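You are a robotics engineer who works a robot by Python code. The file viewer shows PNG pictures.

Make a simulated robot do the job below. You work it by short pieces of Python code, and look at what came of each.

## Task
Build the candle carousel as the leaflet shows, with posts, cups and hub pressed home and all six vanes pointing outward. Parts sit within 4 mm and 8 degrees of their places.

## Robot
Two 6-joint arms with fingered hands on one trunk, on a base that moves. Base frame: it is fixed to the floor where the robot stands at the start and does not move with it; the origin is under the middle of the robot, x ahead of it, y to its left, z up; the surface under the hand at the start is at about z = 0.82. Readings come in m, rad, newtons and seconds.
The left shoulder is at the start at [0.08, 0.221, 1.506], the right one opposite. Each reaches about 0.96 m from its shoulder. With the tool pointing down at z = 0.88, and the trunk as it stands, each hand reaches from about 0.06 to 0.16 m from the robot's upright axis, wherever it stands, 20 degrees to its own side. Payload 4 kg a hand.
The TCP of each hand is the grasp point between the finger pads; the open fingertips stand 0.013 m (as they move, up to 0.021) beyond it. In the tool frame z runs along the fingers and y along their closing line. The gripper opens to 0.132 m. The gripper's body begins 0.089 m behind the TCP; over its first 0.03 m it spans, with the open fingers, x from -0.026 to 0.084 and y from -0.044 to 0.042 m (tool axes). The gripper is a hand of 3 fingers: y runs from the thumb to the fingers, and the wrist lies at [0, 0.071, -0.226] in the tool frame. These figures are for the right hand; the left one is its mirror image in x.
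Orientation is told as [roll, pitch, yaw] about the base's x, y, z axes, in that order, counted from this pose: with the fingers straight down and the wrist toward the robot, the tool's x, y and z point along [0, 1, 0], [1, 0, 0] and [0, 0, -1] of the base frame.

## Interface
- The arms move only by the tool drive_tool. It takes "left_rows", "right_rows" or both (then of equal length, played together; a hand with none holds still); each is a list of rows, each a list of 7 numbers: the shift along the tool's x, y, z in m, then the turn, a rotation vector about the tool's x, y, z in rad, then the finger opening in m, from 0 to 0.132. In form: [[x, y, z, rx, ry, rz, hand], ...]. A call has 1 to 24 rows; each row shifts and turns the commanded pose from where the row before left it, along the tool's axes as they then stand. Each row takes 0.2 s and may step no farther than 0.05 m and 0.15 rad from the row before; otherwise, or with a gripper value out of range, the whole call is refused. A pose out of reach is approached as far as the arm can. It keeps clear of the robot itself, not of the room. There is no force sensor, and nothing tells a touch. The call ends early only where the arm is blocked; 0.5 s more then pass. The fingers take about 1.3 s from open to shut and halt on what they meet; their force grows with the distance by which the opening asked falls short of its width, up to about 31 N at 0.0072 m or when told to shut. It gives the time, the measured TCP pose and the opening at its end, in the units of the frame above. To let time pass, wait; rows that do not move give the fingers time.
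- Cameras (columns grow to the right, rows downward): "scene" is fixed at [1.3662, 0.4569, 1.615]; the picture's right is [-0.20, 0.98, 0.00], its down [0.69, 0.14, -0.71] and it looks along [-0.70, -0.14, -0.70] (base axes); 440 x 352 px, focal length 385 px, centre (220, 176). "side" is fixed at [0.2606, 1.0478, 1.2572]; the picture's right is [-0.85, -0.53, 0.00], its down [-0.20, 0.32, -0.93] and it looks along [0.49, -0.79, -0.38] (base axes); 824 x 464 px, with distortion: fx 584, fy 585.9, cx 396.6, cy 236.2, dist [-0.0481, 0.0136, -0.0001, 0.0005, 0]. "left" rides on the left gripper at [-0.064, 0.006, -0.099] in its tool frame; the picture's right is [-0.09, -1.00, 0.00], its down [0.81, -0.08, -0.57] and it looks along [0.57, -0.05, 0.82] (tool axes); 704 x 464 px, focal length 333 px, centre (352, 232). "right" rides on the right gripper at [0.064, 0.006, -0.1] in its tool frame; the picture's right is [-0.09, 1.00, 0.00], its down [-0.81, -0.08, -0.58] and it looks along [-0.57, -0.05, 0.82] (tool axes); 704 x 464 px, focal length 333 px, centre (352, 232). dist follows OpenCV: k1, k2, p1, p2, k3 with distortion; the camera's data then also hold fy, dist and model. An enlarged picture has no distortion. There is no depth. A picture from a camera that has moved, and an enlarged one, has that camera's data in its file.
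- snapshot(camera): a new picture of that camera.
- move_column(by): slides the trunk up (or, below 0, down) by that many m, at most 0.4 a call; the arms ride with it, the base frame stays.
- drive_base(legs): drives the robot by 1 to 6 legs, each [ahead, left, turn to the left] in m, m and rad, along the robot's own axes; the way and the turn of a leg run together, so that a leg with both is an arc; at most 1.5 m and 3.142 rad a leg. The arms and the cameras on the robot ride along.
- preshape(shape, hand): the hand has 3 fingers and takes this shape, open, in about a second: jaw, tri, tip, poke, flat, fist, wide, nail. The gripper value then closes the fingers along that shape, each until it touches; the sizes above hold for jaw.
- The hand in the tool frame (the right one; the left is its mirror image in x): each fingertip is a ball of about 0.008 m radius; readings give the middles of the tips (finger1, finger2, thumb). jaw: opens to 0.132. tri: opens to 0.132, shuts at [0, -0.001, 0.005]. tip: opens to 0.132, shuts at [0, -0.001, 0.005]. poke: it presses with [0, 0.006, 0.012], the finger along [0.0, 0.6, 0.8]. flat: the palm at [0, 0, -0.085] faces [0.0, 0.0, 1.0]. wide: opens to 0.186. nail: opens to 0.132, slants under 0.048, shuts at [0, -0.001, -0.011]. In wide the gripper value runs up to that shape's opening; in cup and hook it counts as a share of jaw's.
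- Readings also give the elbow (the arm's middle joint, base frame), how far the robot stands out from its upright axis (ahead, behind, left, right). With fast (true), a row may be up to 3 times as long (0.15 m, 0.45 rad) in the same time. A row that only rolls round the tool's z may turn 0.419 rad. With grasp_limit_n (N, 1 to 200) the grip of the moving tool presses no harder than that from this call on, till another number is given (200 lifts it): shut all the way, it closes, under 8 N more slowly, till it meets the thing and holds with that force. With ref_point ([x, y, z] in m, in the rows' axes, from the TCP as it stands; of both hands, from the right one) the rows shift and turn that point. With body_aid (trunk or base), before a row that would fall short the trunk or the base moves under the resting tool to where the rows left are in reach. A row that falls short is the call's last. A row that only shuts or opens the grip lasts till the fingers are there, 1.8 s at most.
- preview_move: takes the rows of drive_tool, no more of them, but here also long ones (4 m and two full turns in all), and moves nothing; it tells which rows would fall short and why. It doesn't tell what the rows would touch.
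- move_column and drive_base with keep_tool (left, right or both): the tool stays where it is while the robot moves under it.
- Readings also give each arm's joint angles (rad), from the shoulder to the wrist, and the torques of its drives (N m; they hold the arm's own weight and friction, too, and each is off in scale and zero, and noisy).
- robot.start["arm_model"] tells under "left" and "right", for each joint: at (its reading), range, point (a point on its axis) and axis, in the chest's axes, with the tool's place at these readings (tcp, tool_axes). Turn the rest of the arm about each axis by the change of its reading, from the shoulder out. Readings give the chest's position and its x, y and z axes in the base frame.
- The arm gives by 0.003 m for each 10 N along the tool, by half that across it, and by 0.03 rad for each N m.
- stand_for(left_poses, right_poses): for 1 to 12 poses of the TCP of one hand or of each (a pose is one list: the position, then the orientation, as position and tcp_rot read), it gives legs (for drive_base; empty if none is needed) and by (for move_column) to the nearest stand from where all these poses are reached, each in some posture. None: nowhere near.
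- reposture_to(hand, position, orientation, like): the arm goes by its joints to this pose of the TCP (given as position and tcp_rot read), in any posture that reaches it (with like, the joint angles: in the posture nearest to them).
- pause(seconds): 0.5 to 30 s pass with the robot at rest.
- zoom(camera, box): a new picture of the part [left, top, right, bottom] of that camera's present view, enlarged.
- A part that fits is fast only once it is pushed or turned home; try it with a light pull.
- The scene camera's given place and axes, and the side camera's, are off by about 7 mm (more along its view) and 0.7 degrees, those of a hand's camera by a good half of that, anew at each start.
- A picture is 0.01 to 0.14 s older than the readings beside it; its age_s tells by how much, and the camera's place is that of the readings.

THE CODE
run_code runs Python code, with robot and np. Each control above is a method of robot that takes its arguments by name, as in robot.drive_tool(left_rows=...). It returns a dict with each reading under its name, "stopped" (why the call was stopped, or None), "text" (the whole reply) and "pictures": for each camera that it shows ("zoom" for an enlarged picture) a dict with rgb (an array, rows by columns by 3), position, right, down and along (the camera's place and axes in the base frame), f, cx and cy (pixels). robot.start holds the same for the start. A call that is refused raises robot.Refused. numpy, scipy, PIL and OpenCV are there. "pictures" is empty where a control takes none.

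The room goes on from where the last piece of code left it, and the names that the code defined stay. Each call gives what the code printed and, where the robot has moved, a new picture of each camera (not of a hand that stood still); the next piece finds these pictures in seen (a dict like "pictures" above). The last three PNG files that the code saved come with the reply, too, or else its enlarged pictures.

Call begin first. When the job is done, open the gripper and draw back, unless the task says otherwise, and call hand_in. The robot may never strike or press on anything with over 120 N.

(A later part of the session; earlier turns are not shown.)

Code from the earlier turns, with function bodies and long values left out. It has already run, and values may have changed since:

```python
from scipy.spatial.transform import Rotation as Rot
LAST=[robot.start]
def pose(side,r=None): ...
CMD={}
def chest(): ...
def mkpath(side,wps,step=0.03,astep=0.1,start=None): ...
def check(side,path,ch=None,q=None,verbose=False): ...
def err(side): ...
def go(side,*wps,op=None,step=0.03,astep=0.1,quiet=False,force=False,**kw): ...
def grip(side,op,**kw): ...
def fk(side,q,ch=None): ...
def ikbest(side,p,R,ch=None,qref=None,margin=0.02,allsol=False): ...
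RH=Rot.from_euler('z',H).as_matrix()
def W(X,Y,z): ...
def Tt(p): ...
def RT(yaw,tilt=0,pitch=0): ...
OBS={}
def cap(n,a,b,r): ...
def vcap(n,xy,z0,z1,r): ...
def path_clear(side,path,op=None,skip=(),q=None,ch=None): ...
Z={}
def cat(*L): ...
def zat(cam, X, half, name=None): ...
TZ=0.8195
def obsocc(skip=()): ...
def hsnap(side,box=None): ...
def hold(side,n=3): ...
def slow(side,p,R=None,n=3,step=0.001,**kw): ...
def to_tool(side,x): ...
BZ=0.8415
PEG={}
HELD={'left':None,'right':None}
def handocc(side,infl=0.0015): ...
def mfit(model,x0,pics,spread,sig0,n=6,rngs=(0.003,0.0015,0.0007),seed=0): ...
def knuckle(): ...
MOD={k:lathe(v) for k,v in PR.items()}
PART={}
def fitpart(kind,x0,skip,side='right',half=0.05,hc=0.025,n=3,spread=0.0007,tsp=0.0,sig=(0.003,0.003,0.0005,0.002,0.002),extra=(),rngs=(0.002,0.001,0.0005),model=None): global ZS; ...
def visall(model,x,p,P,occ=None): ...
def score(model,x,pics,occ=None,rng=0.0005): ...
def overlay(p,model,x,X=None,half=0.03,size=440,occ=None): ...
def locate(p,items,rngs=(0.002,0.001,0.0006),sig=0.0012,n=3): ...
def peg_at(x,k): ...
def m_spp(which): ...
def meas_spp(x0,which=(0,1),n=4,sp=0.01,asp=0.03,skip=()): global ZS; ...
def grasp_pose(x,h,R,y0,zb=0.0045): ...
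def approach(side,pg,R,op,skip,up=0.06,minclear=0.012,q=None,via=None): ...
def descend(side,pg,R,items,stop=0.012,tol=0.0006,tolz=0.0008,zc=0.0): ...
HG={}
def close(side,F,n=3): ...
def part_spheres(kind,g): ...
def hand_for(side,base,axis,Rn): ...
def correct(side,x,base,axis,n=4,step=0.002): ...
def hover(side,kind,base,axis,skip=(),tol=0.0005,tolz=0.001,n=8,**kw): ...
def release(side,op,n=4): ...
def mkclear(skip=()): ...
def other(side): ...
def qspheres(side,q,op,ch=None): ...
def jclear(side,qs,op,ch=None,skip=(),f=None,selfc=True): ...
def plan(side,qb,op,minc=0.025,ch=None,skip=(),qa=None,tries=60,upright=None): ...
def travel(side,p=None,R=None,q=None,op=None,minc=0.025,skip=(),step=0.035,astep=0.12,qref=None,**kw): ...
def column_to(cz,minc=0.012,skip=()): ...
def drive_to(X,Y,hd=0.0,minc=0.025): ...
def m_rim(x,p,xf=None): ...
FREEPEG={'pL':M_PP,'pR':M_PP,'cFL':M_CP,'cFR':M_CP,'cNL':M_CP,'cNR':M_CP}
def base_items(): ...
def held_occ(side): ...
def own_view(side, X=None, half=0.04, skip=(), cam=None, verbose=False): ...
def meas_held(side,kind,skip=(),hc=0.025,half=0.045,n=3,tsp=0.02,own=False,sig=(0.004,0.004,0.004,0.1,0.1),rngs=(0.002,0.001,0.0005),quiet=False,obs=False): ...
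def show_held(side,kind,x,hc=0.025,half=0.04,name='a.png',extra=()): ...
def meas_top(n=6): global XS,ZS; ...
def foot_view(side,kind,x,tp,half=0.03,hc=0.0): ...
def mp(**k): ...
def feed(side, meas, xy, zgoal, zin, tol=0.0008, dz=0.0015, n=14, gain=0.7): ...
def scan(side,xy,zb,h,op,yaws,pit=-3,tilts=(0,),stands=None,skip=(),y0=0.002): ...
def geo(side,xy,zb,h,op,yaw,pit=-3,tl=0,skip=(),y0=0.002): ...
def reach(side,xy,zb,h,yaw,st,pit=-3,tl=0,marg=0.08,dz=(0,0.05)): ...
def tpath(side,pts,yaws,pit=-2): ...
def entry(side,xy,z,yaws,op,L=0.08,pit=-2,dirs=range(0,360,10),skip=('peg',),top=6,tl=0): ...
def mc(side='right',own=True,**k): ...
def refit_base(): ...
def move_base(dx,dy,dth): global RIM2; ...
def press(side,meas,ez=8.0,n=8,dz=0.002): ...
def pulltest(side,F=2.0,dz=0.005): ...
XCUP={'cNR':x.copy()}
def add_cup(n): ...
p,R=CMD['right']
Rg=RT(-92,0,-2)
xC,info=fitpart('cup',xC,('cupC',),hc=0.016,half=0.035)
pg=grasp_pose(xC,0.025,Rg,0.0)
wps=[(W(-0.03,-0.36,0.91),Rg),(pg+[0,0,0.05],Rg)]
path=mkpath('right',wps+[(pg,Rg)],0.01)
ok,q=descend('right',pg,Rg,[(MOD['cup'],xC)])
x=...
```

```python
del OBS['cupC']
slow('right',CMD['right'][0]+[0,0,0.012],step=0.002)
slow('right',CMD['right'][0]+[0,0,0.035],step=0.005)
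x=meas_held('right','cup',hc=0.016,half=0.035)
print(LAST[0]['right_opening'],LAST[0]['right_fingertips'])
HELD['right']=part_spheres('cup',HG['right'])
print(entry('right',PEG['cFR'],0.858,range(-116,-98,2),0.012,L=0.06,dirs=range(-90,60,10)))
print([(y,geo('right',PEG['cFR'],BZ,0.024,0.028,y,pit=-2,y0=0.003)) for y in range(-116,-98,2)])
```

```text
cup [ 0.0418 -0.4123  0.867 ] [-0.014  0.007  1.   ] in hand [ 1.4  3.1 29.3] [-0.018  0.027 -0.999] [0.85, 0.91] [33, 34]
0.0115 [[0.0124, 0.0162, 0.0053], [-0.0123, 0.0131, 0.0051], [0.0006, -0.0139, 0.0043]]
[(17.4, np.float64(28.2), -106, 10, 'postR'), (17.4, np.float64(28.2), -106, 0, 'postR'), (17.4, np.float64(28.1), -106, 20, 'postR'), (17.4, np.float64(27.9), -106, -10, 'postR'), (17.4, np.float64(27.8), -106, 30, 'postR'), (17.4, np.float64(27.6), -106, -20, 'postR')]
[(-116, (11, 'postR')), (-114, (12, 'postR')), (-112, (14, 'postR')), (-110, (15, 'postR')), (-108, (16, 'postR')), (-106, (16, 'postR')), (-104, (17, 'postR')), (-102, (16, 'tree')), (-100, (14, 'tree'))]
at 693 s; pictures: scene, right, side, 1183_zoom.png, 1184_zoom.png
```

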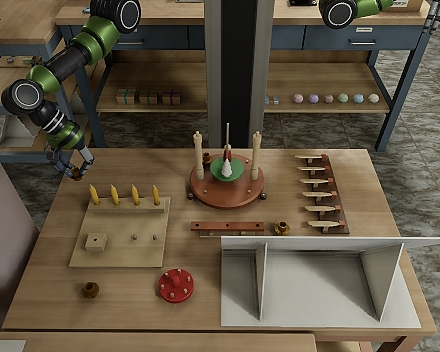

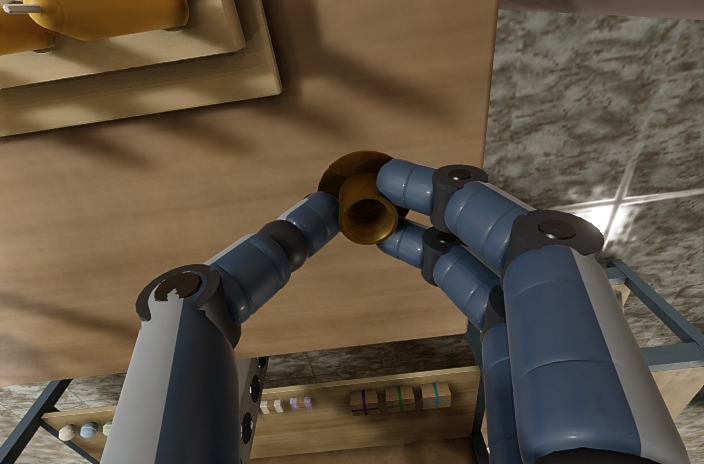

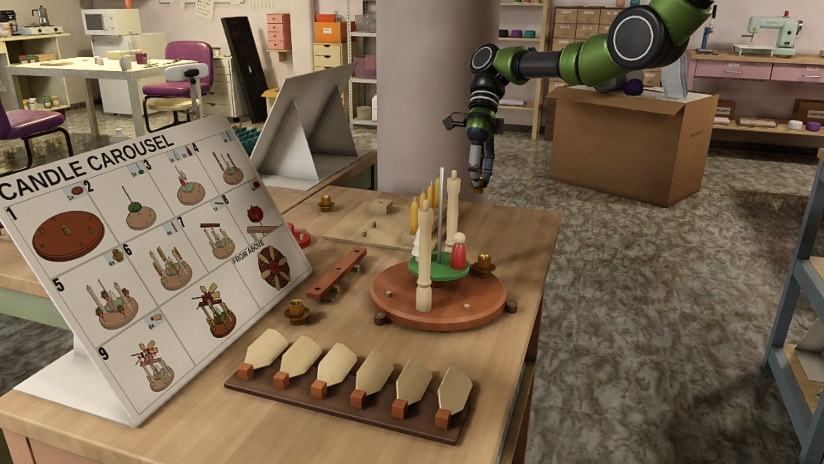

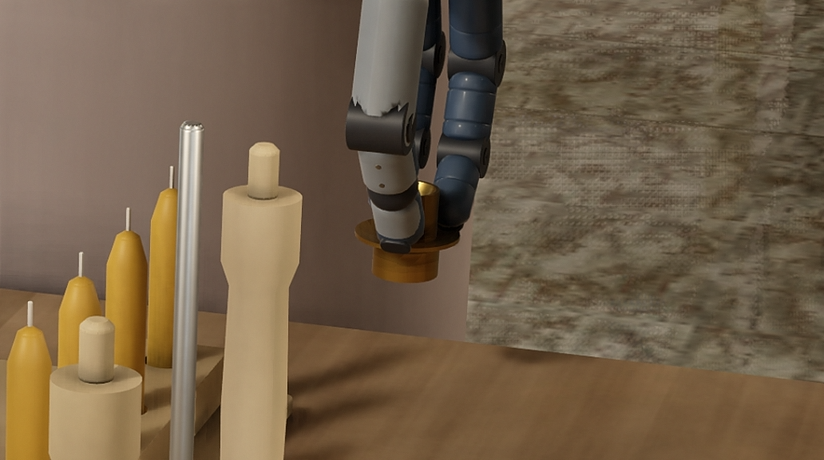

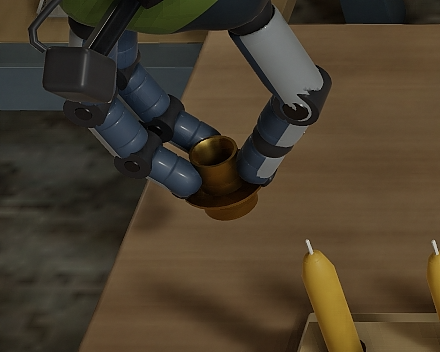

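```python
T_=Tt(PEG['cFR'])
wps=tpath('right',[(0.03,-0.36,0.90),(0.04,-0.28,0.945),(0.095,-0.15,0.945),(0.115,-0.075,0.93),(0.11,-0.063,0.87)],[-100,-106,-106,-106,-106])
wp2=tpath('right',[(T_[0]+0.015,T_[1],0.860)],[-106])
path=mkpath('right',wps+wp2+tpath('right',[(T_[0],T_[1],0.858),(T_[0],T_[1],0.836)],[-106,-106]),0.01); print(check('right',path)[:2], path_clear('right',path,0.012,('peg','base')))
b,w=path_clear('right',mkpath('right',wps,0.01),0.012,('peg',)); print(b,w)
if b[0]>0.018:
    go('right',*wps,step=0.015); go('right',*wp2,step=0.004)
    x=mc(); show_held('right','cup',x,hc=0.012,half=0.035)
```

```text
(np.float64(1.6882297051304273e-09), np.float64(0.05140477902562024)) ((0.0145, 'table', 54), np.float64(1.6882297051304273e-09))
(0.0295, 'w1', 28) 1.6882297051304273e-09
right at [0.7426 0.2823 0.8971] err mm/deg [ 2.22 -1.53 -2.16] [-0.21  0.24  0.02] open 0.0114
right at [0.7145 0.2769 0.8885] err mm/deg [ 1.4  -1.85 -0.76] [-0.21  0.24  0.02] open 0.0114
  cup [ 0.0823 -0.0643  0.8593] [ 0.029 -0.004  1.   ] hand [ 0.5  2.6 29.3] err [ 1.4 -1.9 -0.8] 0.0114
at 703 s; pictures: scene, right, side, a.png
```

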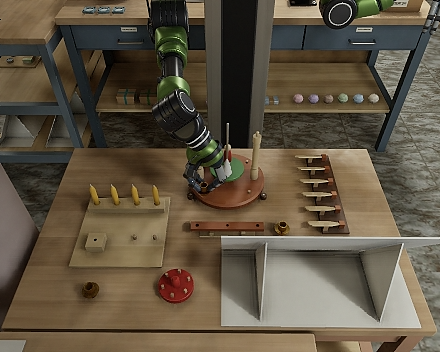

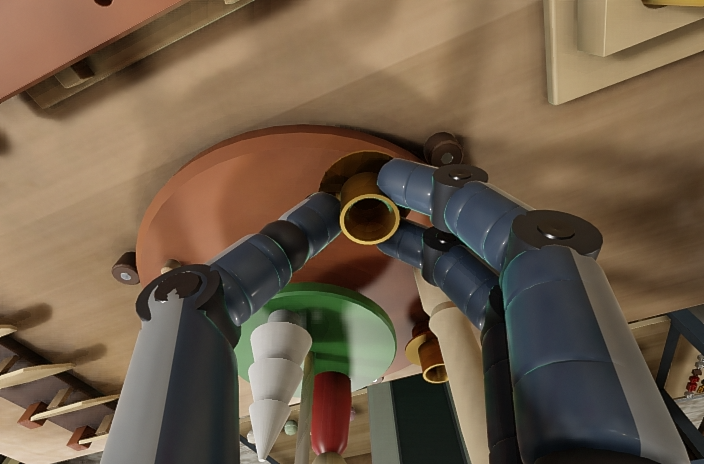

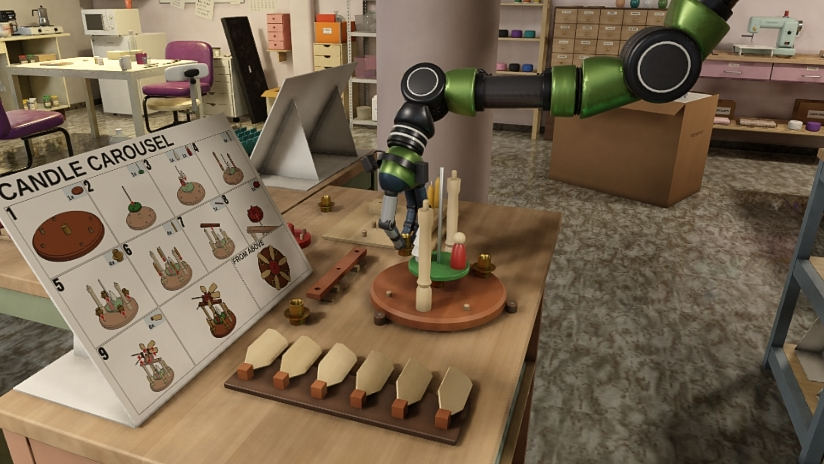

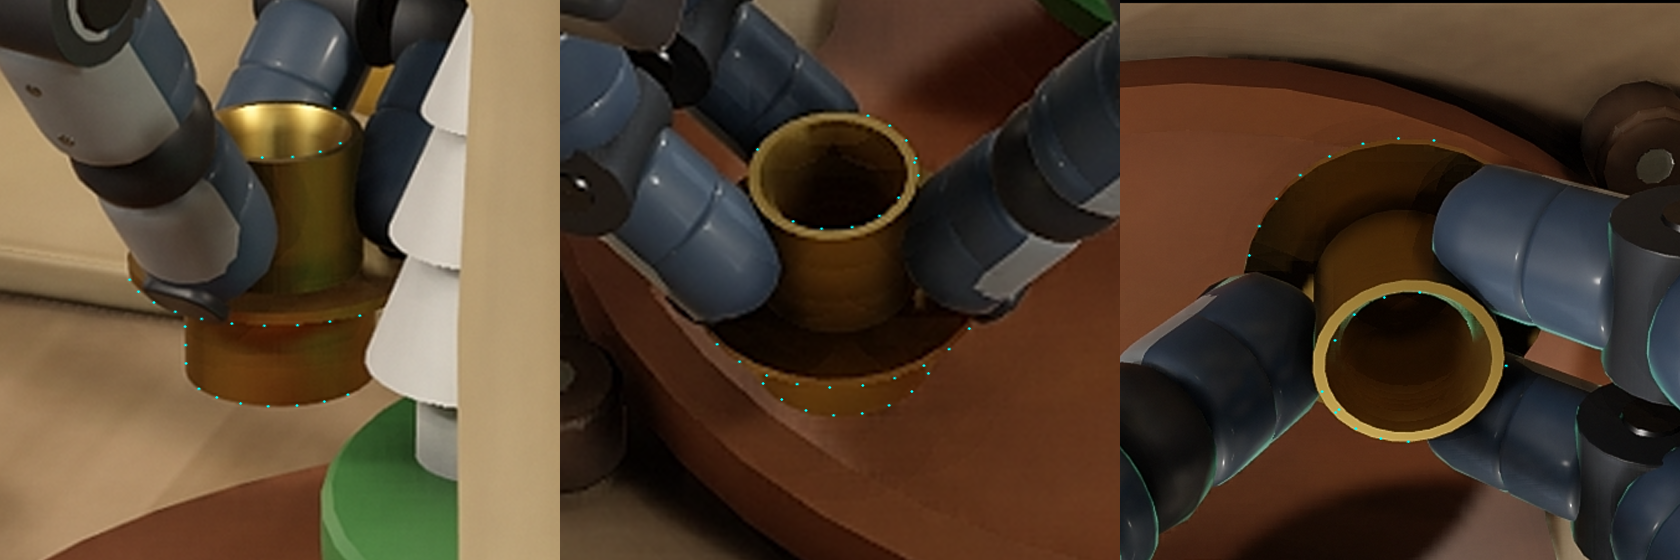

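```python
def fit_base(apply=True):
    occ=np.r_[handocc('right'),handocc('left'),obsocc(('peg','bush','post','cupc')),held_occ('left'),held_occ('right')]
    c=PEG['bush'][:3].copy()
    items=[(m,PEG[n][:3],()) for n,m in FREEPEG.items()]+[(MOD['post'],np.r_[PEG[n][:2],BZ+0.0003],(0,0)) for n in ('pL','pR')]+[(MOD['cup'],np.r_[PEG[n][:2],BZ+0.0003],(0,0)) for n in XCUP]
    def xs(d): 
        Rz=Rot.from_euler('z',d[2]*10).as_matrix(); t=RH@np.array([d[0],d[1],0])
        return [np.r_[c+Rz@(p-c)+t,e] for m,p,e in items]
    def model(d,p,xf=None): return cat(*[m(x,p) for (m,_,_),x in zip(items,xs(d))])
    model.vis=lambda d,p,P:np.concatenate([m.vis(x,p,m(x,p)[0]) if hasattr(m,'vis') else np.ones(len(m(x,p)[0]),bool) for (m,_,_),x in zip(items,xs(d))])
    zs=[zat('side',c+[0,0,0.02],0.065),zat('scene',c+[0,0,0.03],0.09)]
    for z_ in zs: z_['occ']=occ
    d,info=mfit(model,np.zeros(3),zs,np.array([0.0003,0.0003,0.0003]),(0.002,0.002,0.002),n=3,rngs=(0.0015,0.001,0.0005))
    print('base moved mm',(d[:2]*1000).round(2),'deg',np.degrees(d[2]*10).round(2),info['inl'],info['n'])
    if apply: move_base(d[0],d[1],d[2]*10)
    return d
fit_base(); fit_base(False)
FREEPEG.pop('cFR'); OBS.pop('pegcFR')
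tp=np.r_[PEG['cFR'][:2],0.855]
slow('right',CMD['right'][0]+tp-x[:3],step=0.002)
x=mc(); print(Tt(tp))
show_held('right','cup',x,hc=0.012,half=0.035)
```

```text
base moved mm [-0.12  0.06] deg -0.02 [0.72, 0.91] [144, 107]
base moved mm [-0.    0.02] deg 0.02 [0.78, 0.93] [145, 107]
  cup [ 0.0682 -0.0594  0.8549] [-0.     0.026  1.   ] hand [ 1.5  3.7 29.2] err [ 0.9  2.8 -0.9] 0.0121
[ 0.0671 -0.0628  0.855 ]
at 706 s; pictures: scene, right, side, a.png
```

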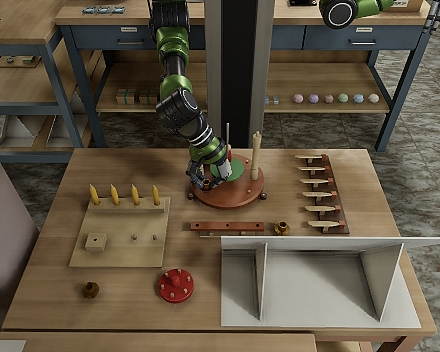

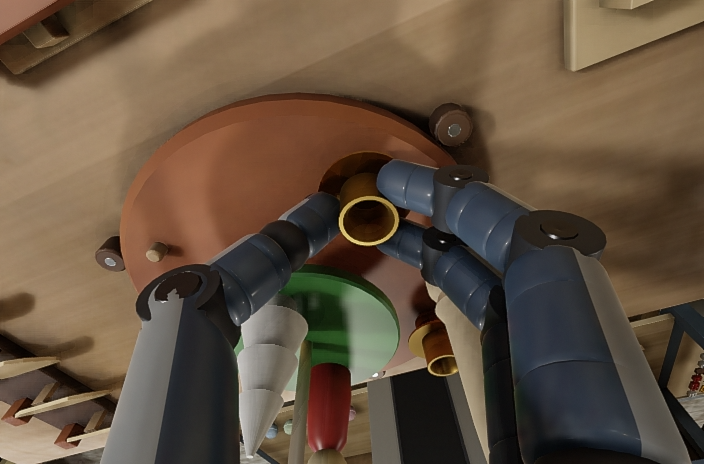

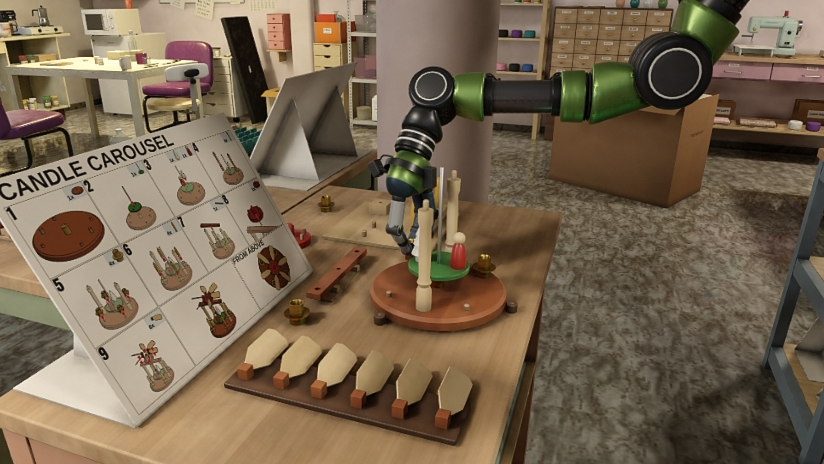

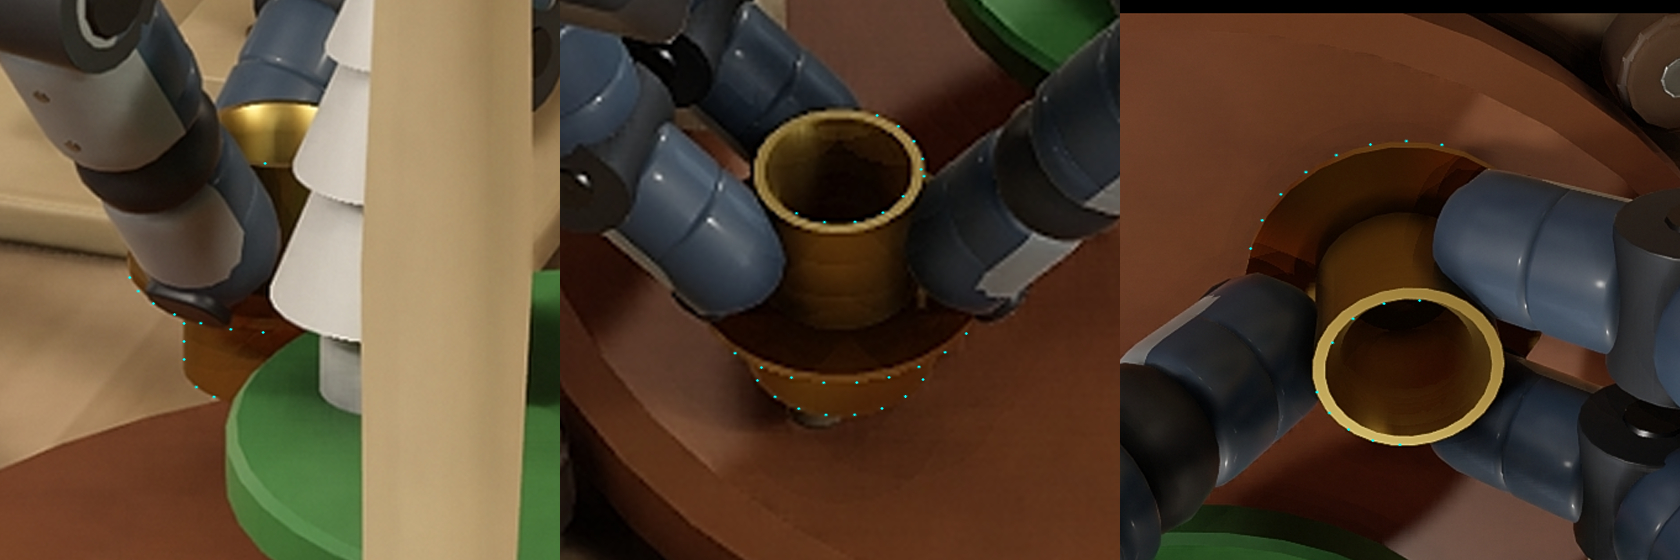

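```python
ok,x=feed('right',mc,PEG['cFR'],0.851,0.8475,tol=0.0007,n=16)
print(ok); show_held('right','cup',x,hc=0.012,half=0.035)
```

```text
cup [ 0.0682 -0.0595  0.8549] [-0.     0.028  1.   ] hand [ 1.5  3.8 29.2] err [ 0.9  2.8 -0.9] 0.0121
  cup [ 0.0682 -0.0635  0.8555] [-0.     0.025  1.   ] hand [ 1.6  3.7 29.2] err [ 1.9  1.2 -0.3] 0.0121
  cup [ 0.0671 -0.0637  0.8547] [-0.001  0.023  1.   ] hand [ 1.7  3.9 29.7] err [ 1.7  0.7 -0.6] 0.012
  cup [ 0.0656 -0.0628  0.8545] [0.013 0.017 1.   ] hand [ 0.9  3.2 30.1] err [ 0.9 -0.2 -0.4] 0.0117
  cup [ 0.0679 -0.063   0.8552] [-0.029  0.029  0.999] hand [ 2.4  5.5 29.8] err [ 0.8  2.3 -0.1] 0.0117
  cup [ 0.0676 -0.0636  0.8542] [-0.067  0.014  0.998] hand [ 1.5  3.5 29.9] err [ 1.9 -0.5 -0.9] 0.0117
  cup [ 0.0671 -0.0623  0.854 ] [-0.083 -0.01   0.996] hand [ 1.5  3.  30.9] err [ 1.6 -0.4 -0.1] 0.0117
  cup [ 0.066  -0.0624  0.8533] [0.017 0.012 1.   ] hand [ 1.3  3.5 28.6] err [ 0.6  0.1 -1.6] 0.0117
  cup [ 0.0667 -0.0635  0.8525] [0.016 0.011 1.   ] hand [ 0.8  3.6 29.2] err [ 1.3 -0.7 -1.8] 0.0117
  cup [ 0.0668 -0.0627  0.8529] [0.017 0.013 1.   ] hand [ 2.   4.2 29.5] err [-0.1  0.4 -1.1] 0.0117
  cup [ 0.068  -0.0623  0.8517] [0.017 0.006 1.   ] hand [ 1.1  2.3 29.6] err [ 1.5 -1.  -0.7] 0.0117
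  cup [ 0.0662 -0.0622  0.8508] [0.009 0.015 1.   ] hand [ 1.5  3.1 29.6] err [-0.1  0.  -1.5] 0.0117
  cup [ 0.0664 -0.0636  0.8512] [0.012 0.015 1.   ] hand [ 1.3  3.2 29.1] err [-0.2 -1.  -1.7] 0.0117
  cup [ 0.0671 -0.0626  0.8504] [0.016 0.013 1.   ] hand [ 0.8  3.3 30.4] err [ 0.4 -0.3 -1.2] 0.0117
  cup [ 0.0679 -0.0627  0.8497] [0.019 0.005 1.   ] hand [ 1.2  3.6 28.8] err [ 0.8  0.1 -2.1] 0.0117
  cup [ 0.067  -0.0624  0.8496] [0.015 0.01  1.   ] hand [ 0.3  3.2 30.1] err [ 1.3 -0.  -0.8] 0.0115
  cup [ 0.0673 -0.0633  0.849 ] [0.009 0.021 1.   ] hand [ 1.5  4.4 30.2] err [0.5 0.8 0.1] 0.0115
False
at 719 s; pictures: scene, right, side, a.png
```

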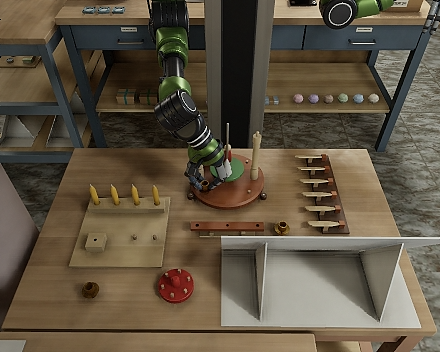

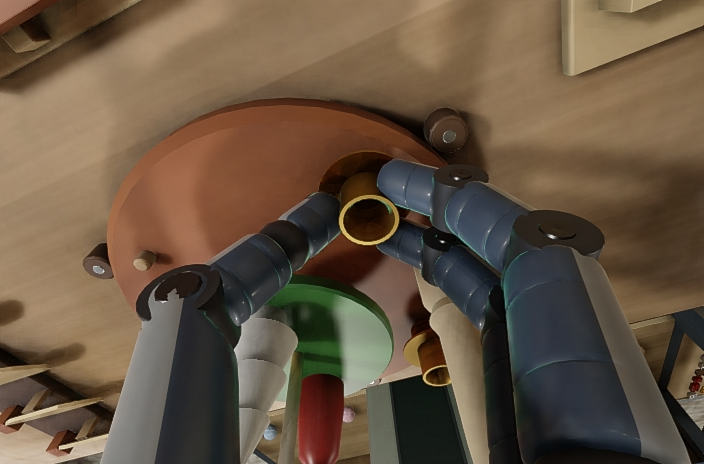

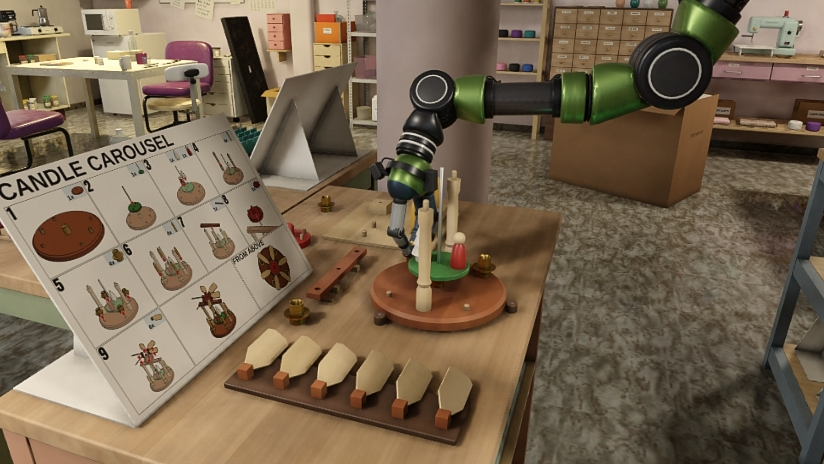

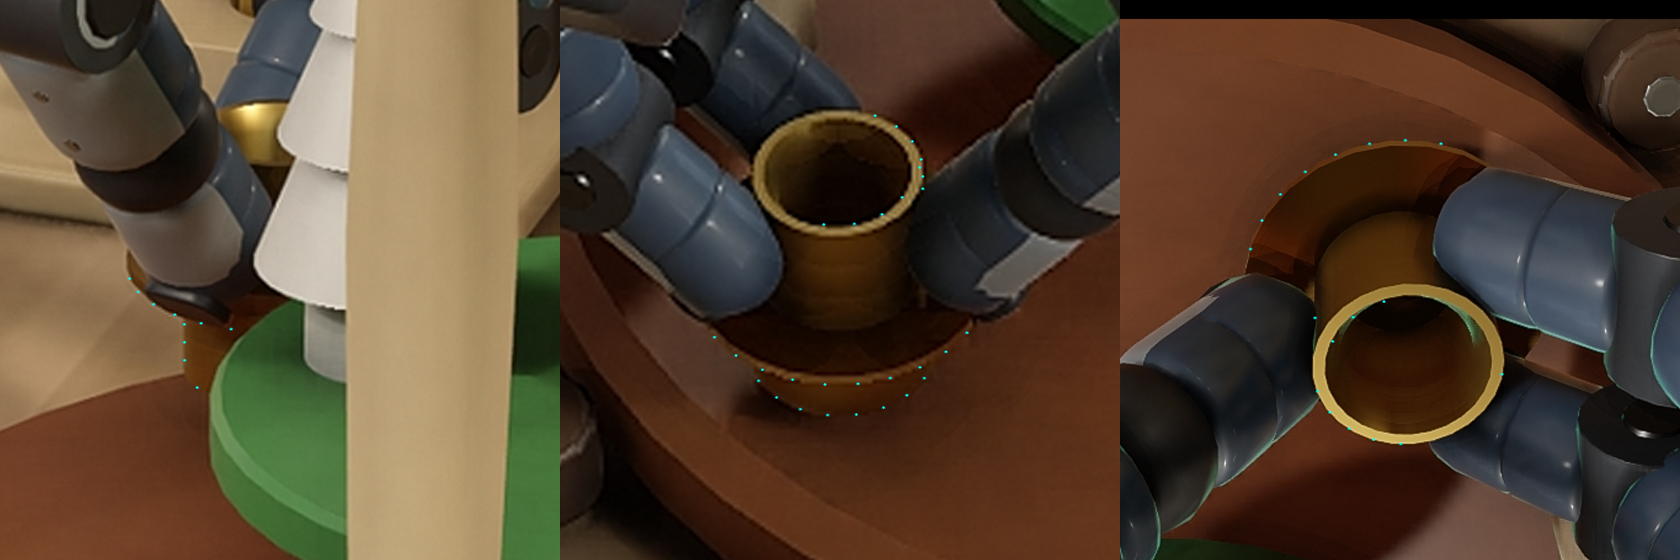

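```python
ok,x=feed('right',mc,PEG['cFR'],0.851,0.8470,tol=0.0009,n=4)
print(ok)
def pulltest(side,e0,F=2.0,dz=0.0055):
    e=err(side)[0][2]/1000
    slow(side,CMD[side][0]+[0,0,max(e-e0,0)],step=0.001); close(side,F)
    z0=pose(side)[0][2]
    slow(side,CMD[side][0]+[0,0,dz],step=0.001); hold(side,2)
    print('hand rose',round((pose(side)[0][2]-z0)*1000,1),'err',err(side)[0].round(1),LAST[0][side+'_opening'])
if ok:
    close('right',16)
    x=press('right',mc,ez=5.0)
    show_held('right','cup',x,hc=0.012,half=0.035,name='b.png')
    pulltest('right',-0.001)
    x,info=fitpart('cup',x,(),hc=0.016,half=0.035,tsp=0.01,sig=(0.004,0.004,0.004,0.1,0.1),extra=[own_view('right',x[:3]+[0,0,0.016],0.035)]); print(Tt(x[:3]),x[3:],info['inl'])
show_held('right','cup',x,hc=0.012,half=0.035)
```

```text
cup [ 0.0673 -0.0631  0.8489] [0.01  0.013 1.   ] hand [ 1.4  4.3 30.2] err [0.5 0.8 0.1] 0.0115
  cup [ 0.0666 -0.0632  0.8471] [0.01  0.014 1.   ] hand [ 1.2  3.  30.5] err [ 0.1 -0.9  0.1] 0.0115
  cup [ 0.0666 -0.0632  0.845 ] [0.014 0.016 1.   ] hand [ 2.2  4.2 29.1] err [-1.  -0.1 -1.9] 0.0115
True
closed 0.011 [[0.0114, 0.015, 0.0057], [-0.012, 0.0122, 0.0052], [0.0, -0.0147, 0.0043]]
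  cup [ 0.0666 -0.0627  0.8439] [0.017 0.021 1.   ] hand [ 0.5  4.2 30.3] err [0.5 0.3 0.2] 0.011
  cup [ 0.0668 -0.0627  0.8423] [0.012 0.003 1.   ] hand [ 1.2  3.6 29.5] err [-0.1 -0.2 -0.2] 0.0113
  cup [ 0.0669 -0.0629  0.8422] [0.006 0.01  1.   ] hand [ 1.4  4.  29.4] err [-0.2 -0.2  1.7] 0.0114
  cup [ 0.0669 -0.0629  0.8423] [0.01  0.009 1.   ] hand [ 1.3  3.9 29.3] err [-0.1 -0.1  3.6] 0.0116
  cup [ 0.0668 -0.0627  0.8422] [0.01  0.004 1.   ] hand [ 1.2  3.9 29.3] err [-0.1  0.   5.5] 0.0117
  cup [ 0.0669 -0.0629  0.8423] [0.009 0.012 1.   ] hand [ 1.4  4.1 29.2] err [-0.1  0.   5.5] 0.0117
closed 0.0122 [[0.0121, 0.0145, 0.0056], [-0.0119, 0.0131, 0.0052], [-0.0004, -0.0129, 0.004]]
hand rose 4.2 err [ 0.2  0.9 -2.1] 0.0117
[ 0.0674 -0.0627  0.8421] [-0.0062  0.0104] [0.44, 0.74, 0.57]
at 733 s; pictures: scene, right, side, b.png, a.png
```

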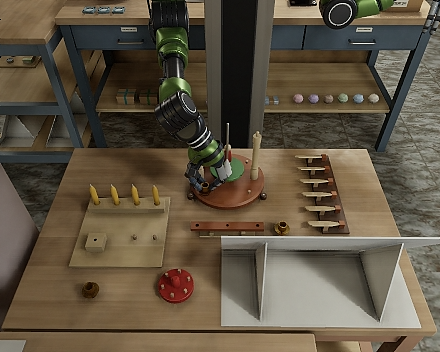

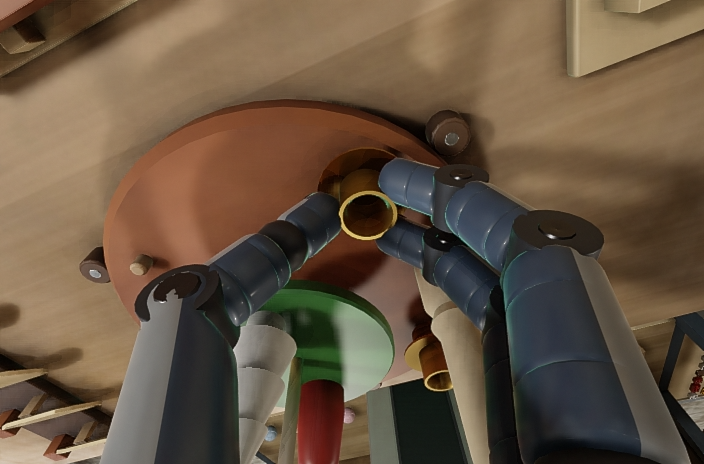

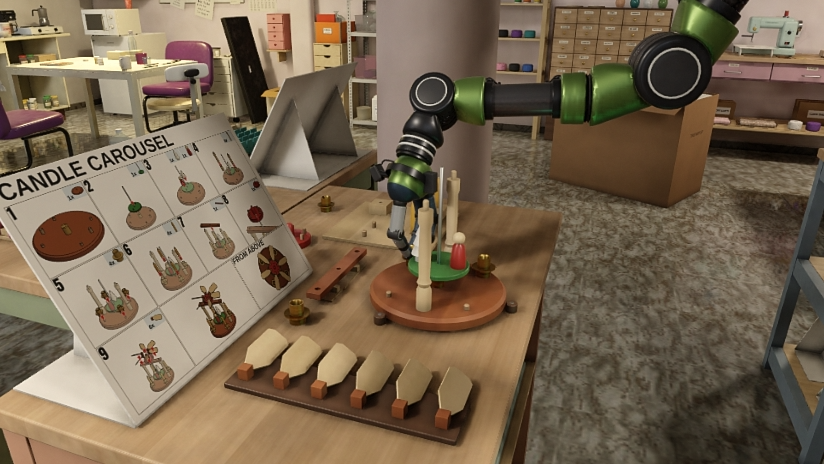

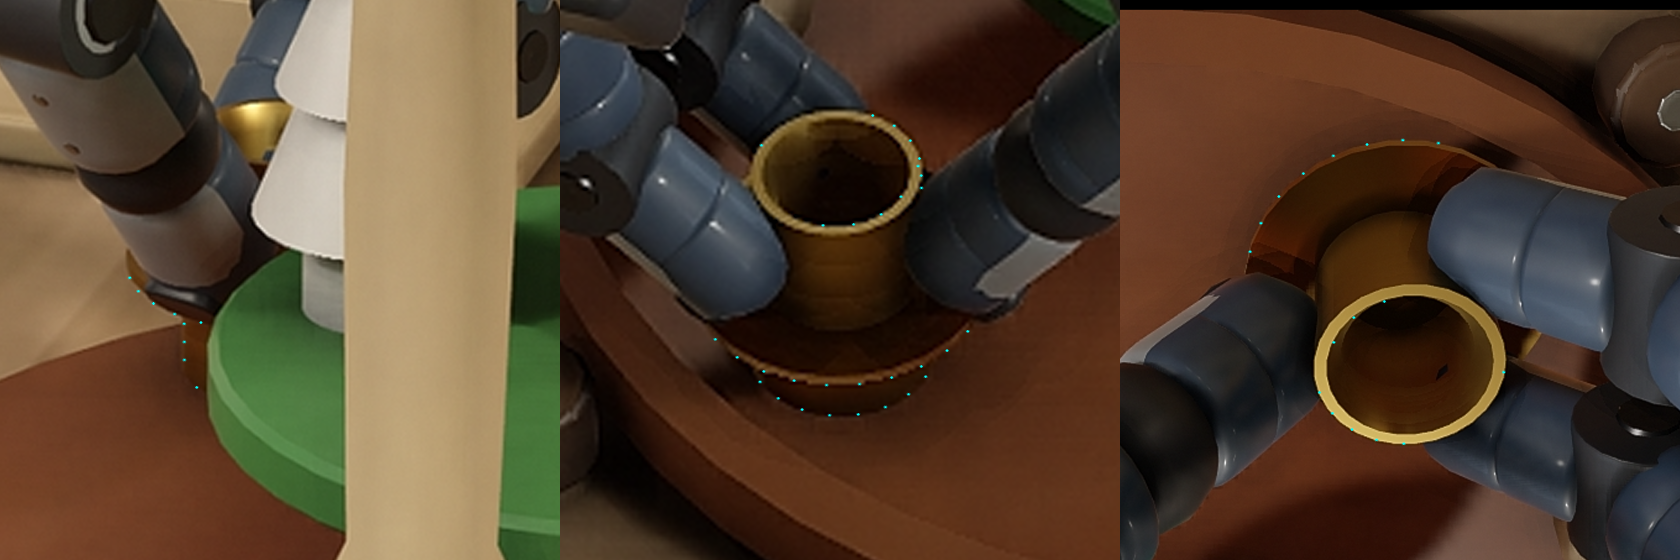

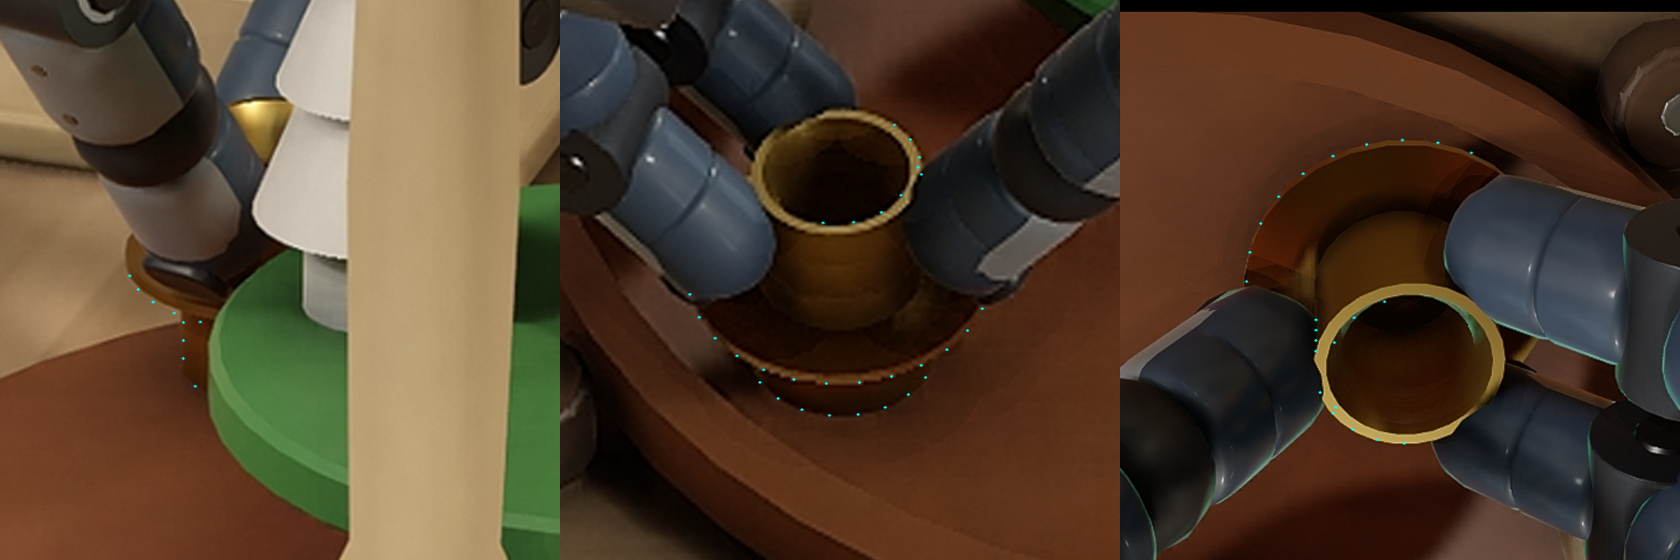

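```python
XCUP['cFR']=x.copy()
release('right',0.026); grip('right',0.026,grasp_limit_n=200,quiet=True)
slow('right',CMD['right'][0]+[0,0,0.02],step=0.003); add_cup('cFR')
p,R=CMD['right']; wps=[(p+RH@np.array([0.04,0,0.01]),R),(p+RH@np.array([0.045,-0.01,0.08]),R),(W(0.09,-0.17,0.98),R),(W(0.0,-0.27,0.98),RT(-110,0,-2))]
print(check('right',mkpath('right',wps,0.005))[:2],path_clear('right',mkpath('right',wps,0.005),0.026))
go('right',wps[0],step=0.005); go('right',*wps[1:],step=0.02)
fit_base()
column_to(1.42)
xC,info=fitpart('cup',PART['cupA'],('cupA',),hc=0.016,half=0.035); print(Tt(xC[:3]),info['inl'])
for yw in (110,120,130,140): print(yw,reach('left',xC,TZ,0.025,yw,(-0.527,0.031,1.42),dz=(0,0.07)),geo('left',xC,TZ,0.025,0.036,yw,skip=('cupA',)),geo('left',xC,TZ+0.07,0.025,0.036,yw,skip=('cupA',)))
```

```text
(np.float64(5.935273878614591e-08), np.float64(0.030818423483531365)) ((0.0124, 'cupcFR', 1), np.float64(5.935273878614591e-08))
right at [0.7386 0.2836 0.9069] err mm/deg [ 0.98 -0.72 -1.  ] [-0.04  0.22 -0.09] open 0.0247
right at [0.675  0.0562 0.9792] err mm/deg [ 3.01  0.34 -0.8 ] [ 0.08  0.16 -0.13] open 0.0247
base moved mm [0.2  0.16] deg 0.19 [0.75, 0.84] [165, 258]
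column clear (0.06812237326499702, 'table')
chest [0.0927, 0.2498, 1.4194] [-0.672, 0.168]
[0.1766 0.1371 0.8194] [0.83, 0.91]
110 [-0.0998  0.7383  0.      0.6689 -2.5129  1.1757 -1.3005] (13, 'bar') (62, 'bar')
120 [-0.1082  0.6935  0.      0.7506  0.5759 -1.1035  2.0284] (18, 'bar') (63, 'bar')
130 [-0.1191  0.658   0.      0.814   0.5009 -1.0328  2.2254] (21, 'v5') (63, 'leaf4')
140 [-0.1322  0.6311  0.      0.8614  0.4029 -0.9694  2.436 ] (24, 'v5') (57, 'leaf4')
at 745 s; pictures: scene, right, left, side, 1354_zoom.png, 1356_zoom.png, 1357_zoom.png
```

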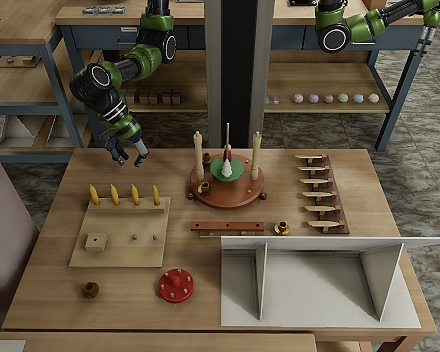

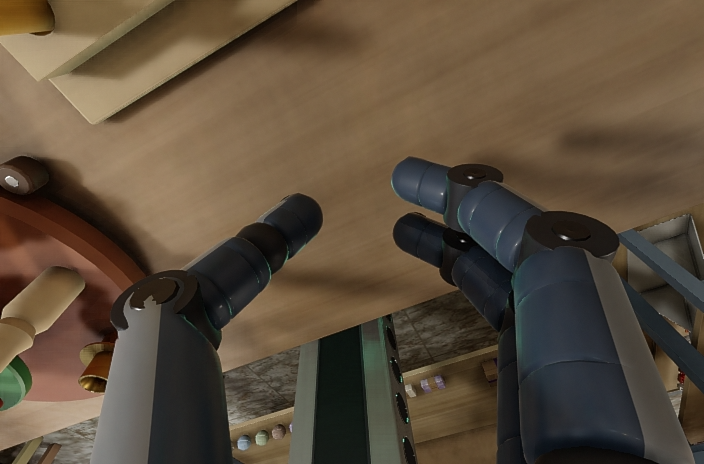

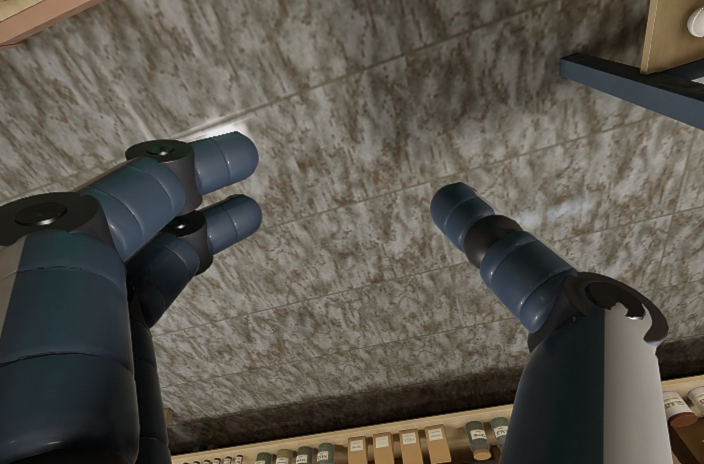

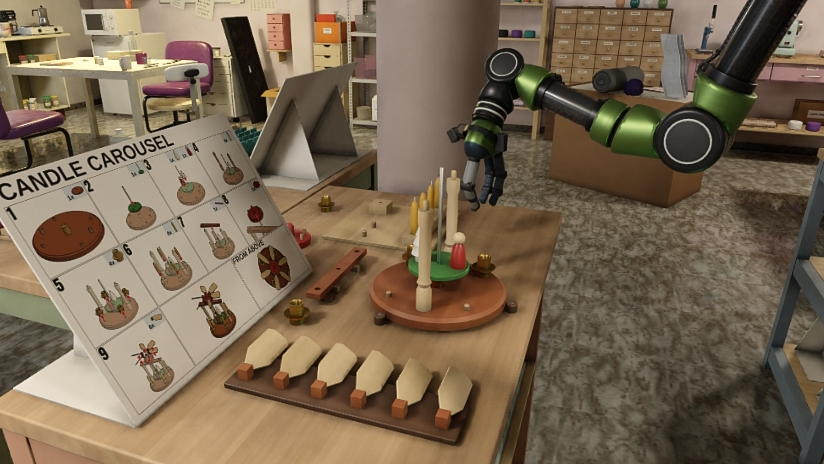

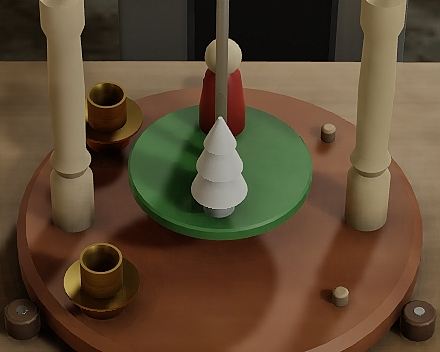

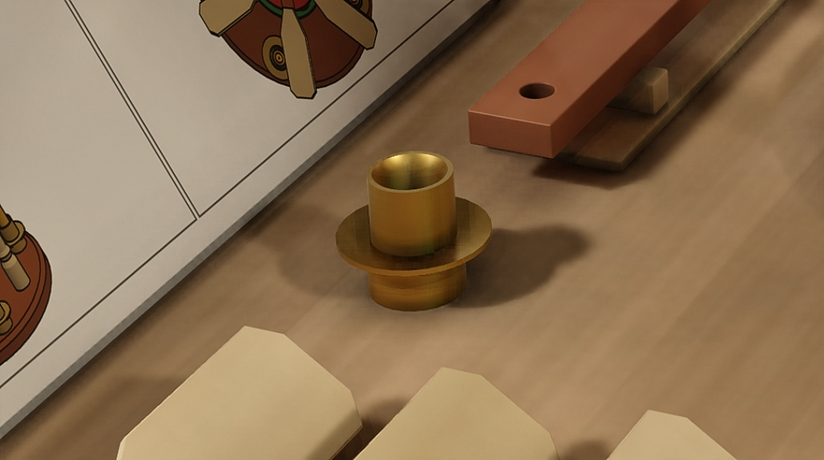

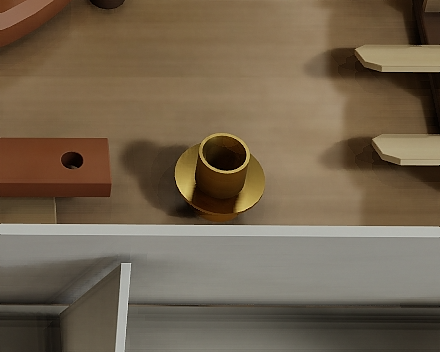

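```python
Rg=RT(135,0,-2); pg=grasp_pose(xC,0.025,Rg,0.0015)
qg=ikbest('left',pg+[0,0,0.075],Rg,None,np.array([-0.12,0.65,0,0.83,0.45,-1.0,2.3])); print(qg)
qm=np.array([0.45,0.25,0,1.75,0.3,-1.5,2.3])
print(fk('left',qm,*chest())[0], Tt(fk('left',qm,*chest())[0]))
travel('left',q=qm,op=0.036,minc=0.06)
travel('left',pg+[0,0,0.075],Rg,q=qg,minc=0.04)
b,w=path_clear('left',mkpath('left',[(pg,Rg)],0.01),0.036,('cupA','table')); print(b,w)
```

```text
[-0.1242  0.6313  0.      1.0788  0.4226 -1.1959  2.4232]
Traceback (most recent call last):
  File "code134", line 4, in <module>
    print(fk('left',qm,*chest())[0], Tt(fk('left',qm,*chest())[0]))
          ~~^^^^^^^^^^^^^^^^^^^^
TypeError: fk() takes from 2 to 3 positional arguments but 4 were given
at 745 s; pictures: none, as the robot has not moved
```

```python
S_=qspheres('left',qm,0.036); print(Tt(S_[0,:3]))
travel('left',q=qm,op=0.036,minc=0.06)
travel('left',pg+[0,0,0.075],Rg,q=qg,minc=0.04)
b,w=path_clear('left',mkpath('left',[(pg,Rg)],0.01),0.036,('cupA','table')); print(b,w)
```

```text
[-0.0258  0.4745  0.9425]
travel 1 clear 0.111 table
left at [0.536  0.7878 0.9455] err mm/deg [ 2.24 -0.51 -0.45] [ 0.02 -0.24  0.  ] open 0.0363
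travel 1 clear 0.053 cupA
left at [0.77   0.4882 0.9232] err mm/deg [ 0.12  0.09 -0.69] [ 0.15 -0.09  0.04] open 0.0364
(0.0211, 'v5', 7) 2.653715849865102e-08
at 763 s; pictures: scene, left, side
```

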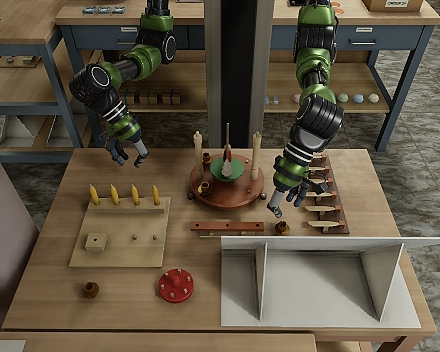

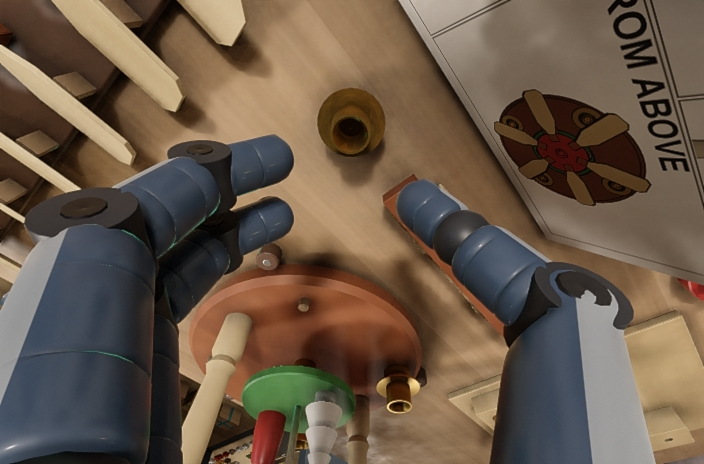

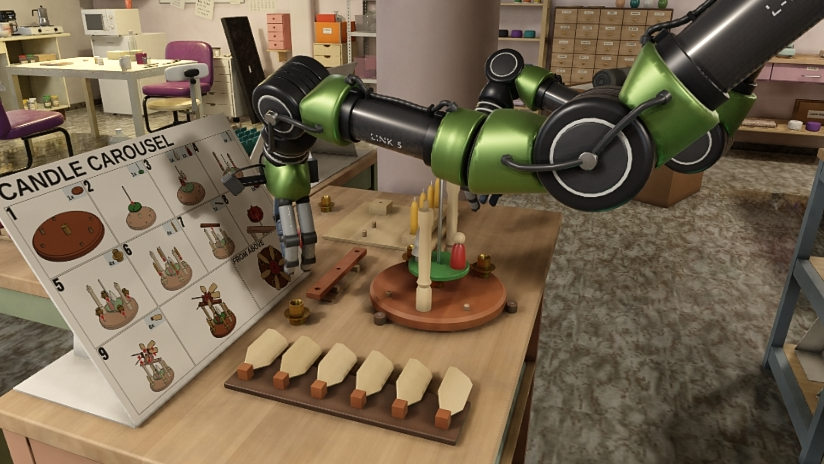

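```python
Z['vl1']=hsnap('left')
ok,q=descend('left',pg,Rg,[(MOD['cup'],xC)]); print(ok)
if ok:
    HG['left']=to_tool('left',xC); close('left',5); close('left',10)
    x=meas_held('left','cup',skip=('cupA',),hc=0.016,half=0.035)
    del OBS['cupA']
    slow('left',CMD['left'][0]+[0,0,0.012],step=0.002)
    slow('left',CMD['left'][0]+[0,0,0.035],step=0.005)
    x=meas_held('left','cup',hc=0.016,half=0.035,own=True)
    HELD['left']=part_spheres('cup',HG['left'])
    show_held('left','cup',x,hc=0.016,half=0.035)
    print(entry('left',PEG['cFL'],0.858,range(100,116,2),0.012,L=0.06,dirs=range(-60,90,10)))
```

```text
vis-read [ 0.4  0.5 -0. ] [0.79] [48]
  above [ 1.24 -0.21 -0.14]
    vis-read [ 0.4  0.2 -0.4] [0.67] [46]
  servo 0 [ 0.69 -1.55 -1.03]
    vis-read [ 0.6 -0.3  0.5] [0.65] [48]
  servo 1 [0.2  0.9  0.49]
    vis-read [ 0.7 -0.4  0.9] [0.69] [48]
  servo 2 [0.74 0.59 0.85]
    vis-read [1.5 1.1 1.2] [0.69] [48]
  servo 3 [-0.37  1.    0.04]
    vis-read [0.9 0.3 0.4] [0.67] [48]
  servo 4 [-0.27 -0.32  0.05]
True
closed 0.0174 [[-0.0124, 0.0153, 0.0046], [0.0114, 0.0179, 0.0059], [0.0002, -0.017, 0.0051]]
closed 0.0179 [[-0.0119, 0.0154, 0.0031], [0.0114, 0.0179, 0.0059], [0.0002, -0.017, 0.0051]]
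    cup [0.1749 0.139  0.8199] [ 0.052 -0.071  0.996] in hand [-0.1  2.5 29.5] [ 0.011 -0.05  -0.999] [0.73, 0.69] [22, 16]
    own [ 0.2 -0.5  1.3 -0.2  0.1  0.6] {'n': [49], 'inl': [0.96], 'sd': array([0.41, 0.26, 0.46, 1.02, 1.15, 1.27]), 'score': 43.2}
    cup [0.1737 0.1384 0.8659] [ 0.011 -0.034  0.999] in hand [ 0.7  2.4 28.1] [ 0.011  0.004 -1.   ] [0.86, 0.68, 0.36] [21, 22, 22]
[(15.9, np.float64(27.8), 112, 0, 'postL'), (15.9, np.float64(27.8), 112, -10, 'postL'), (15.9, np.float64(27.6), 112, -20, 'postL'), (15.9, np.float64(27.5), 112, 10, 'postL'), (15.9, np.float64(27.3), 112, -30, 'postL'), (15.9, np.float64(27.1), 112, 20, 'postL')]
at 780 s; pictures: scene, left, side, a.png
```

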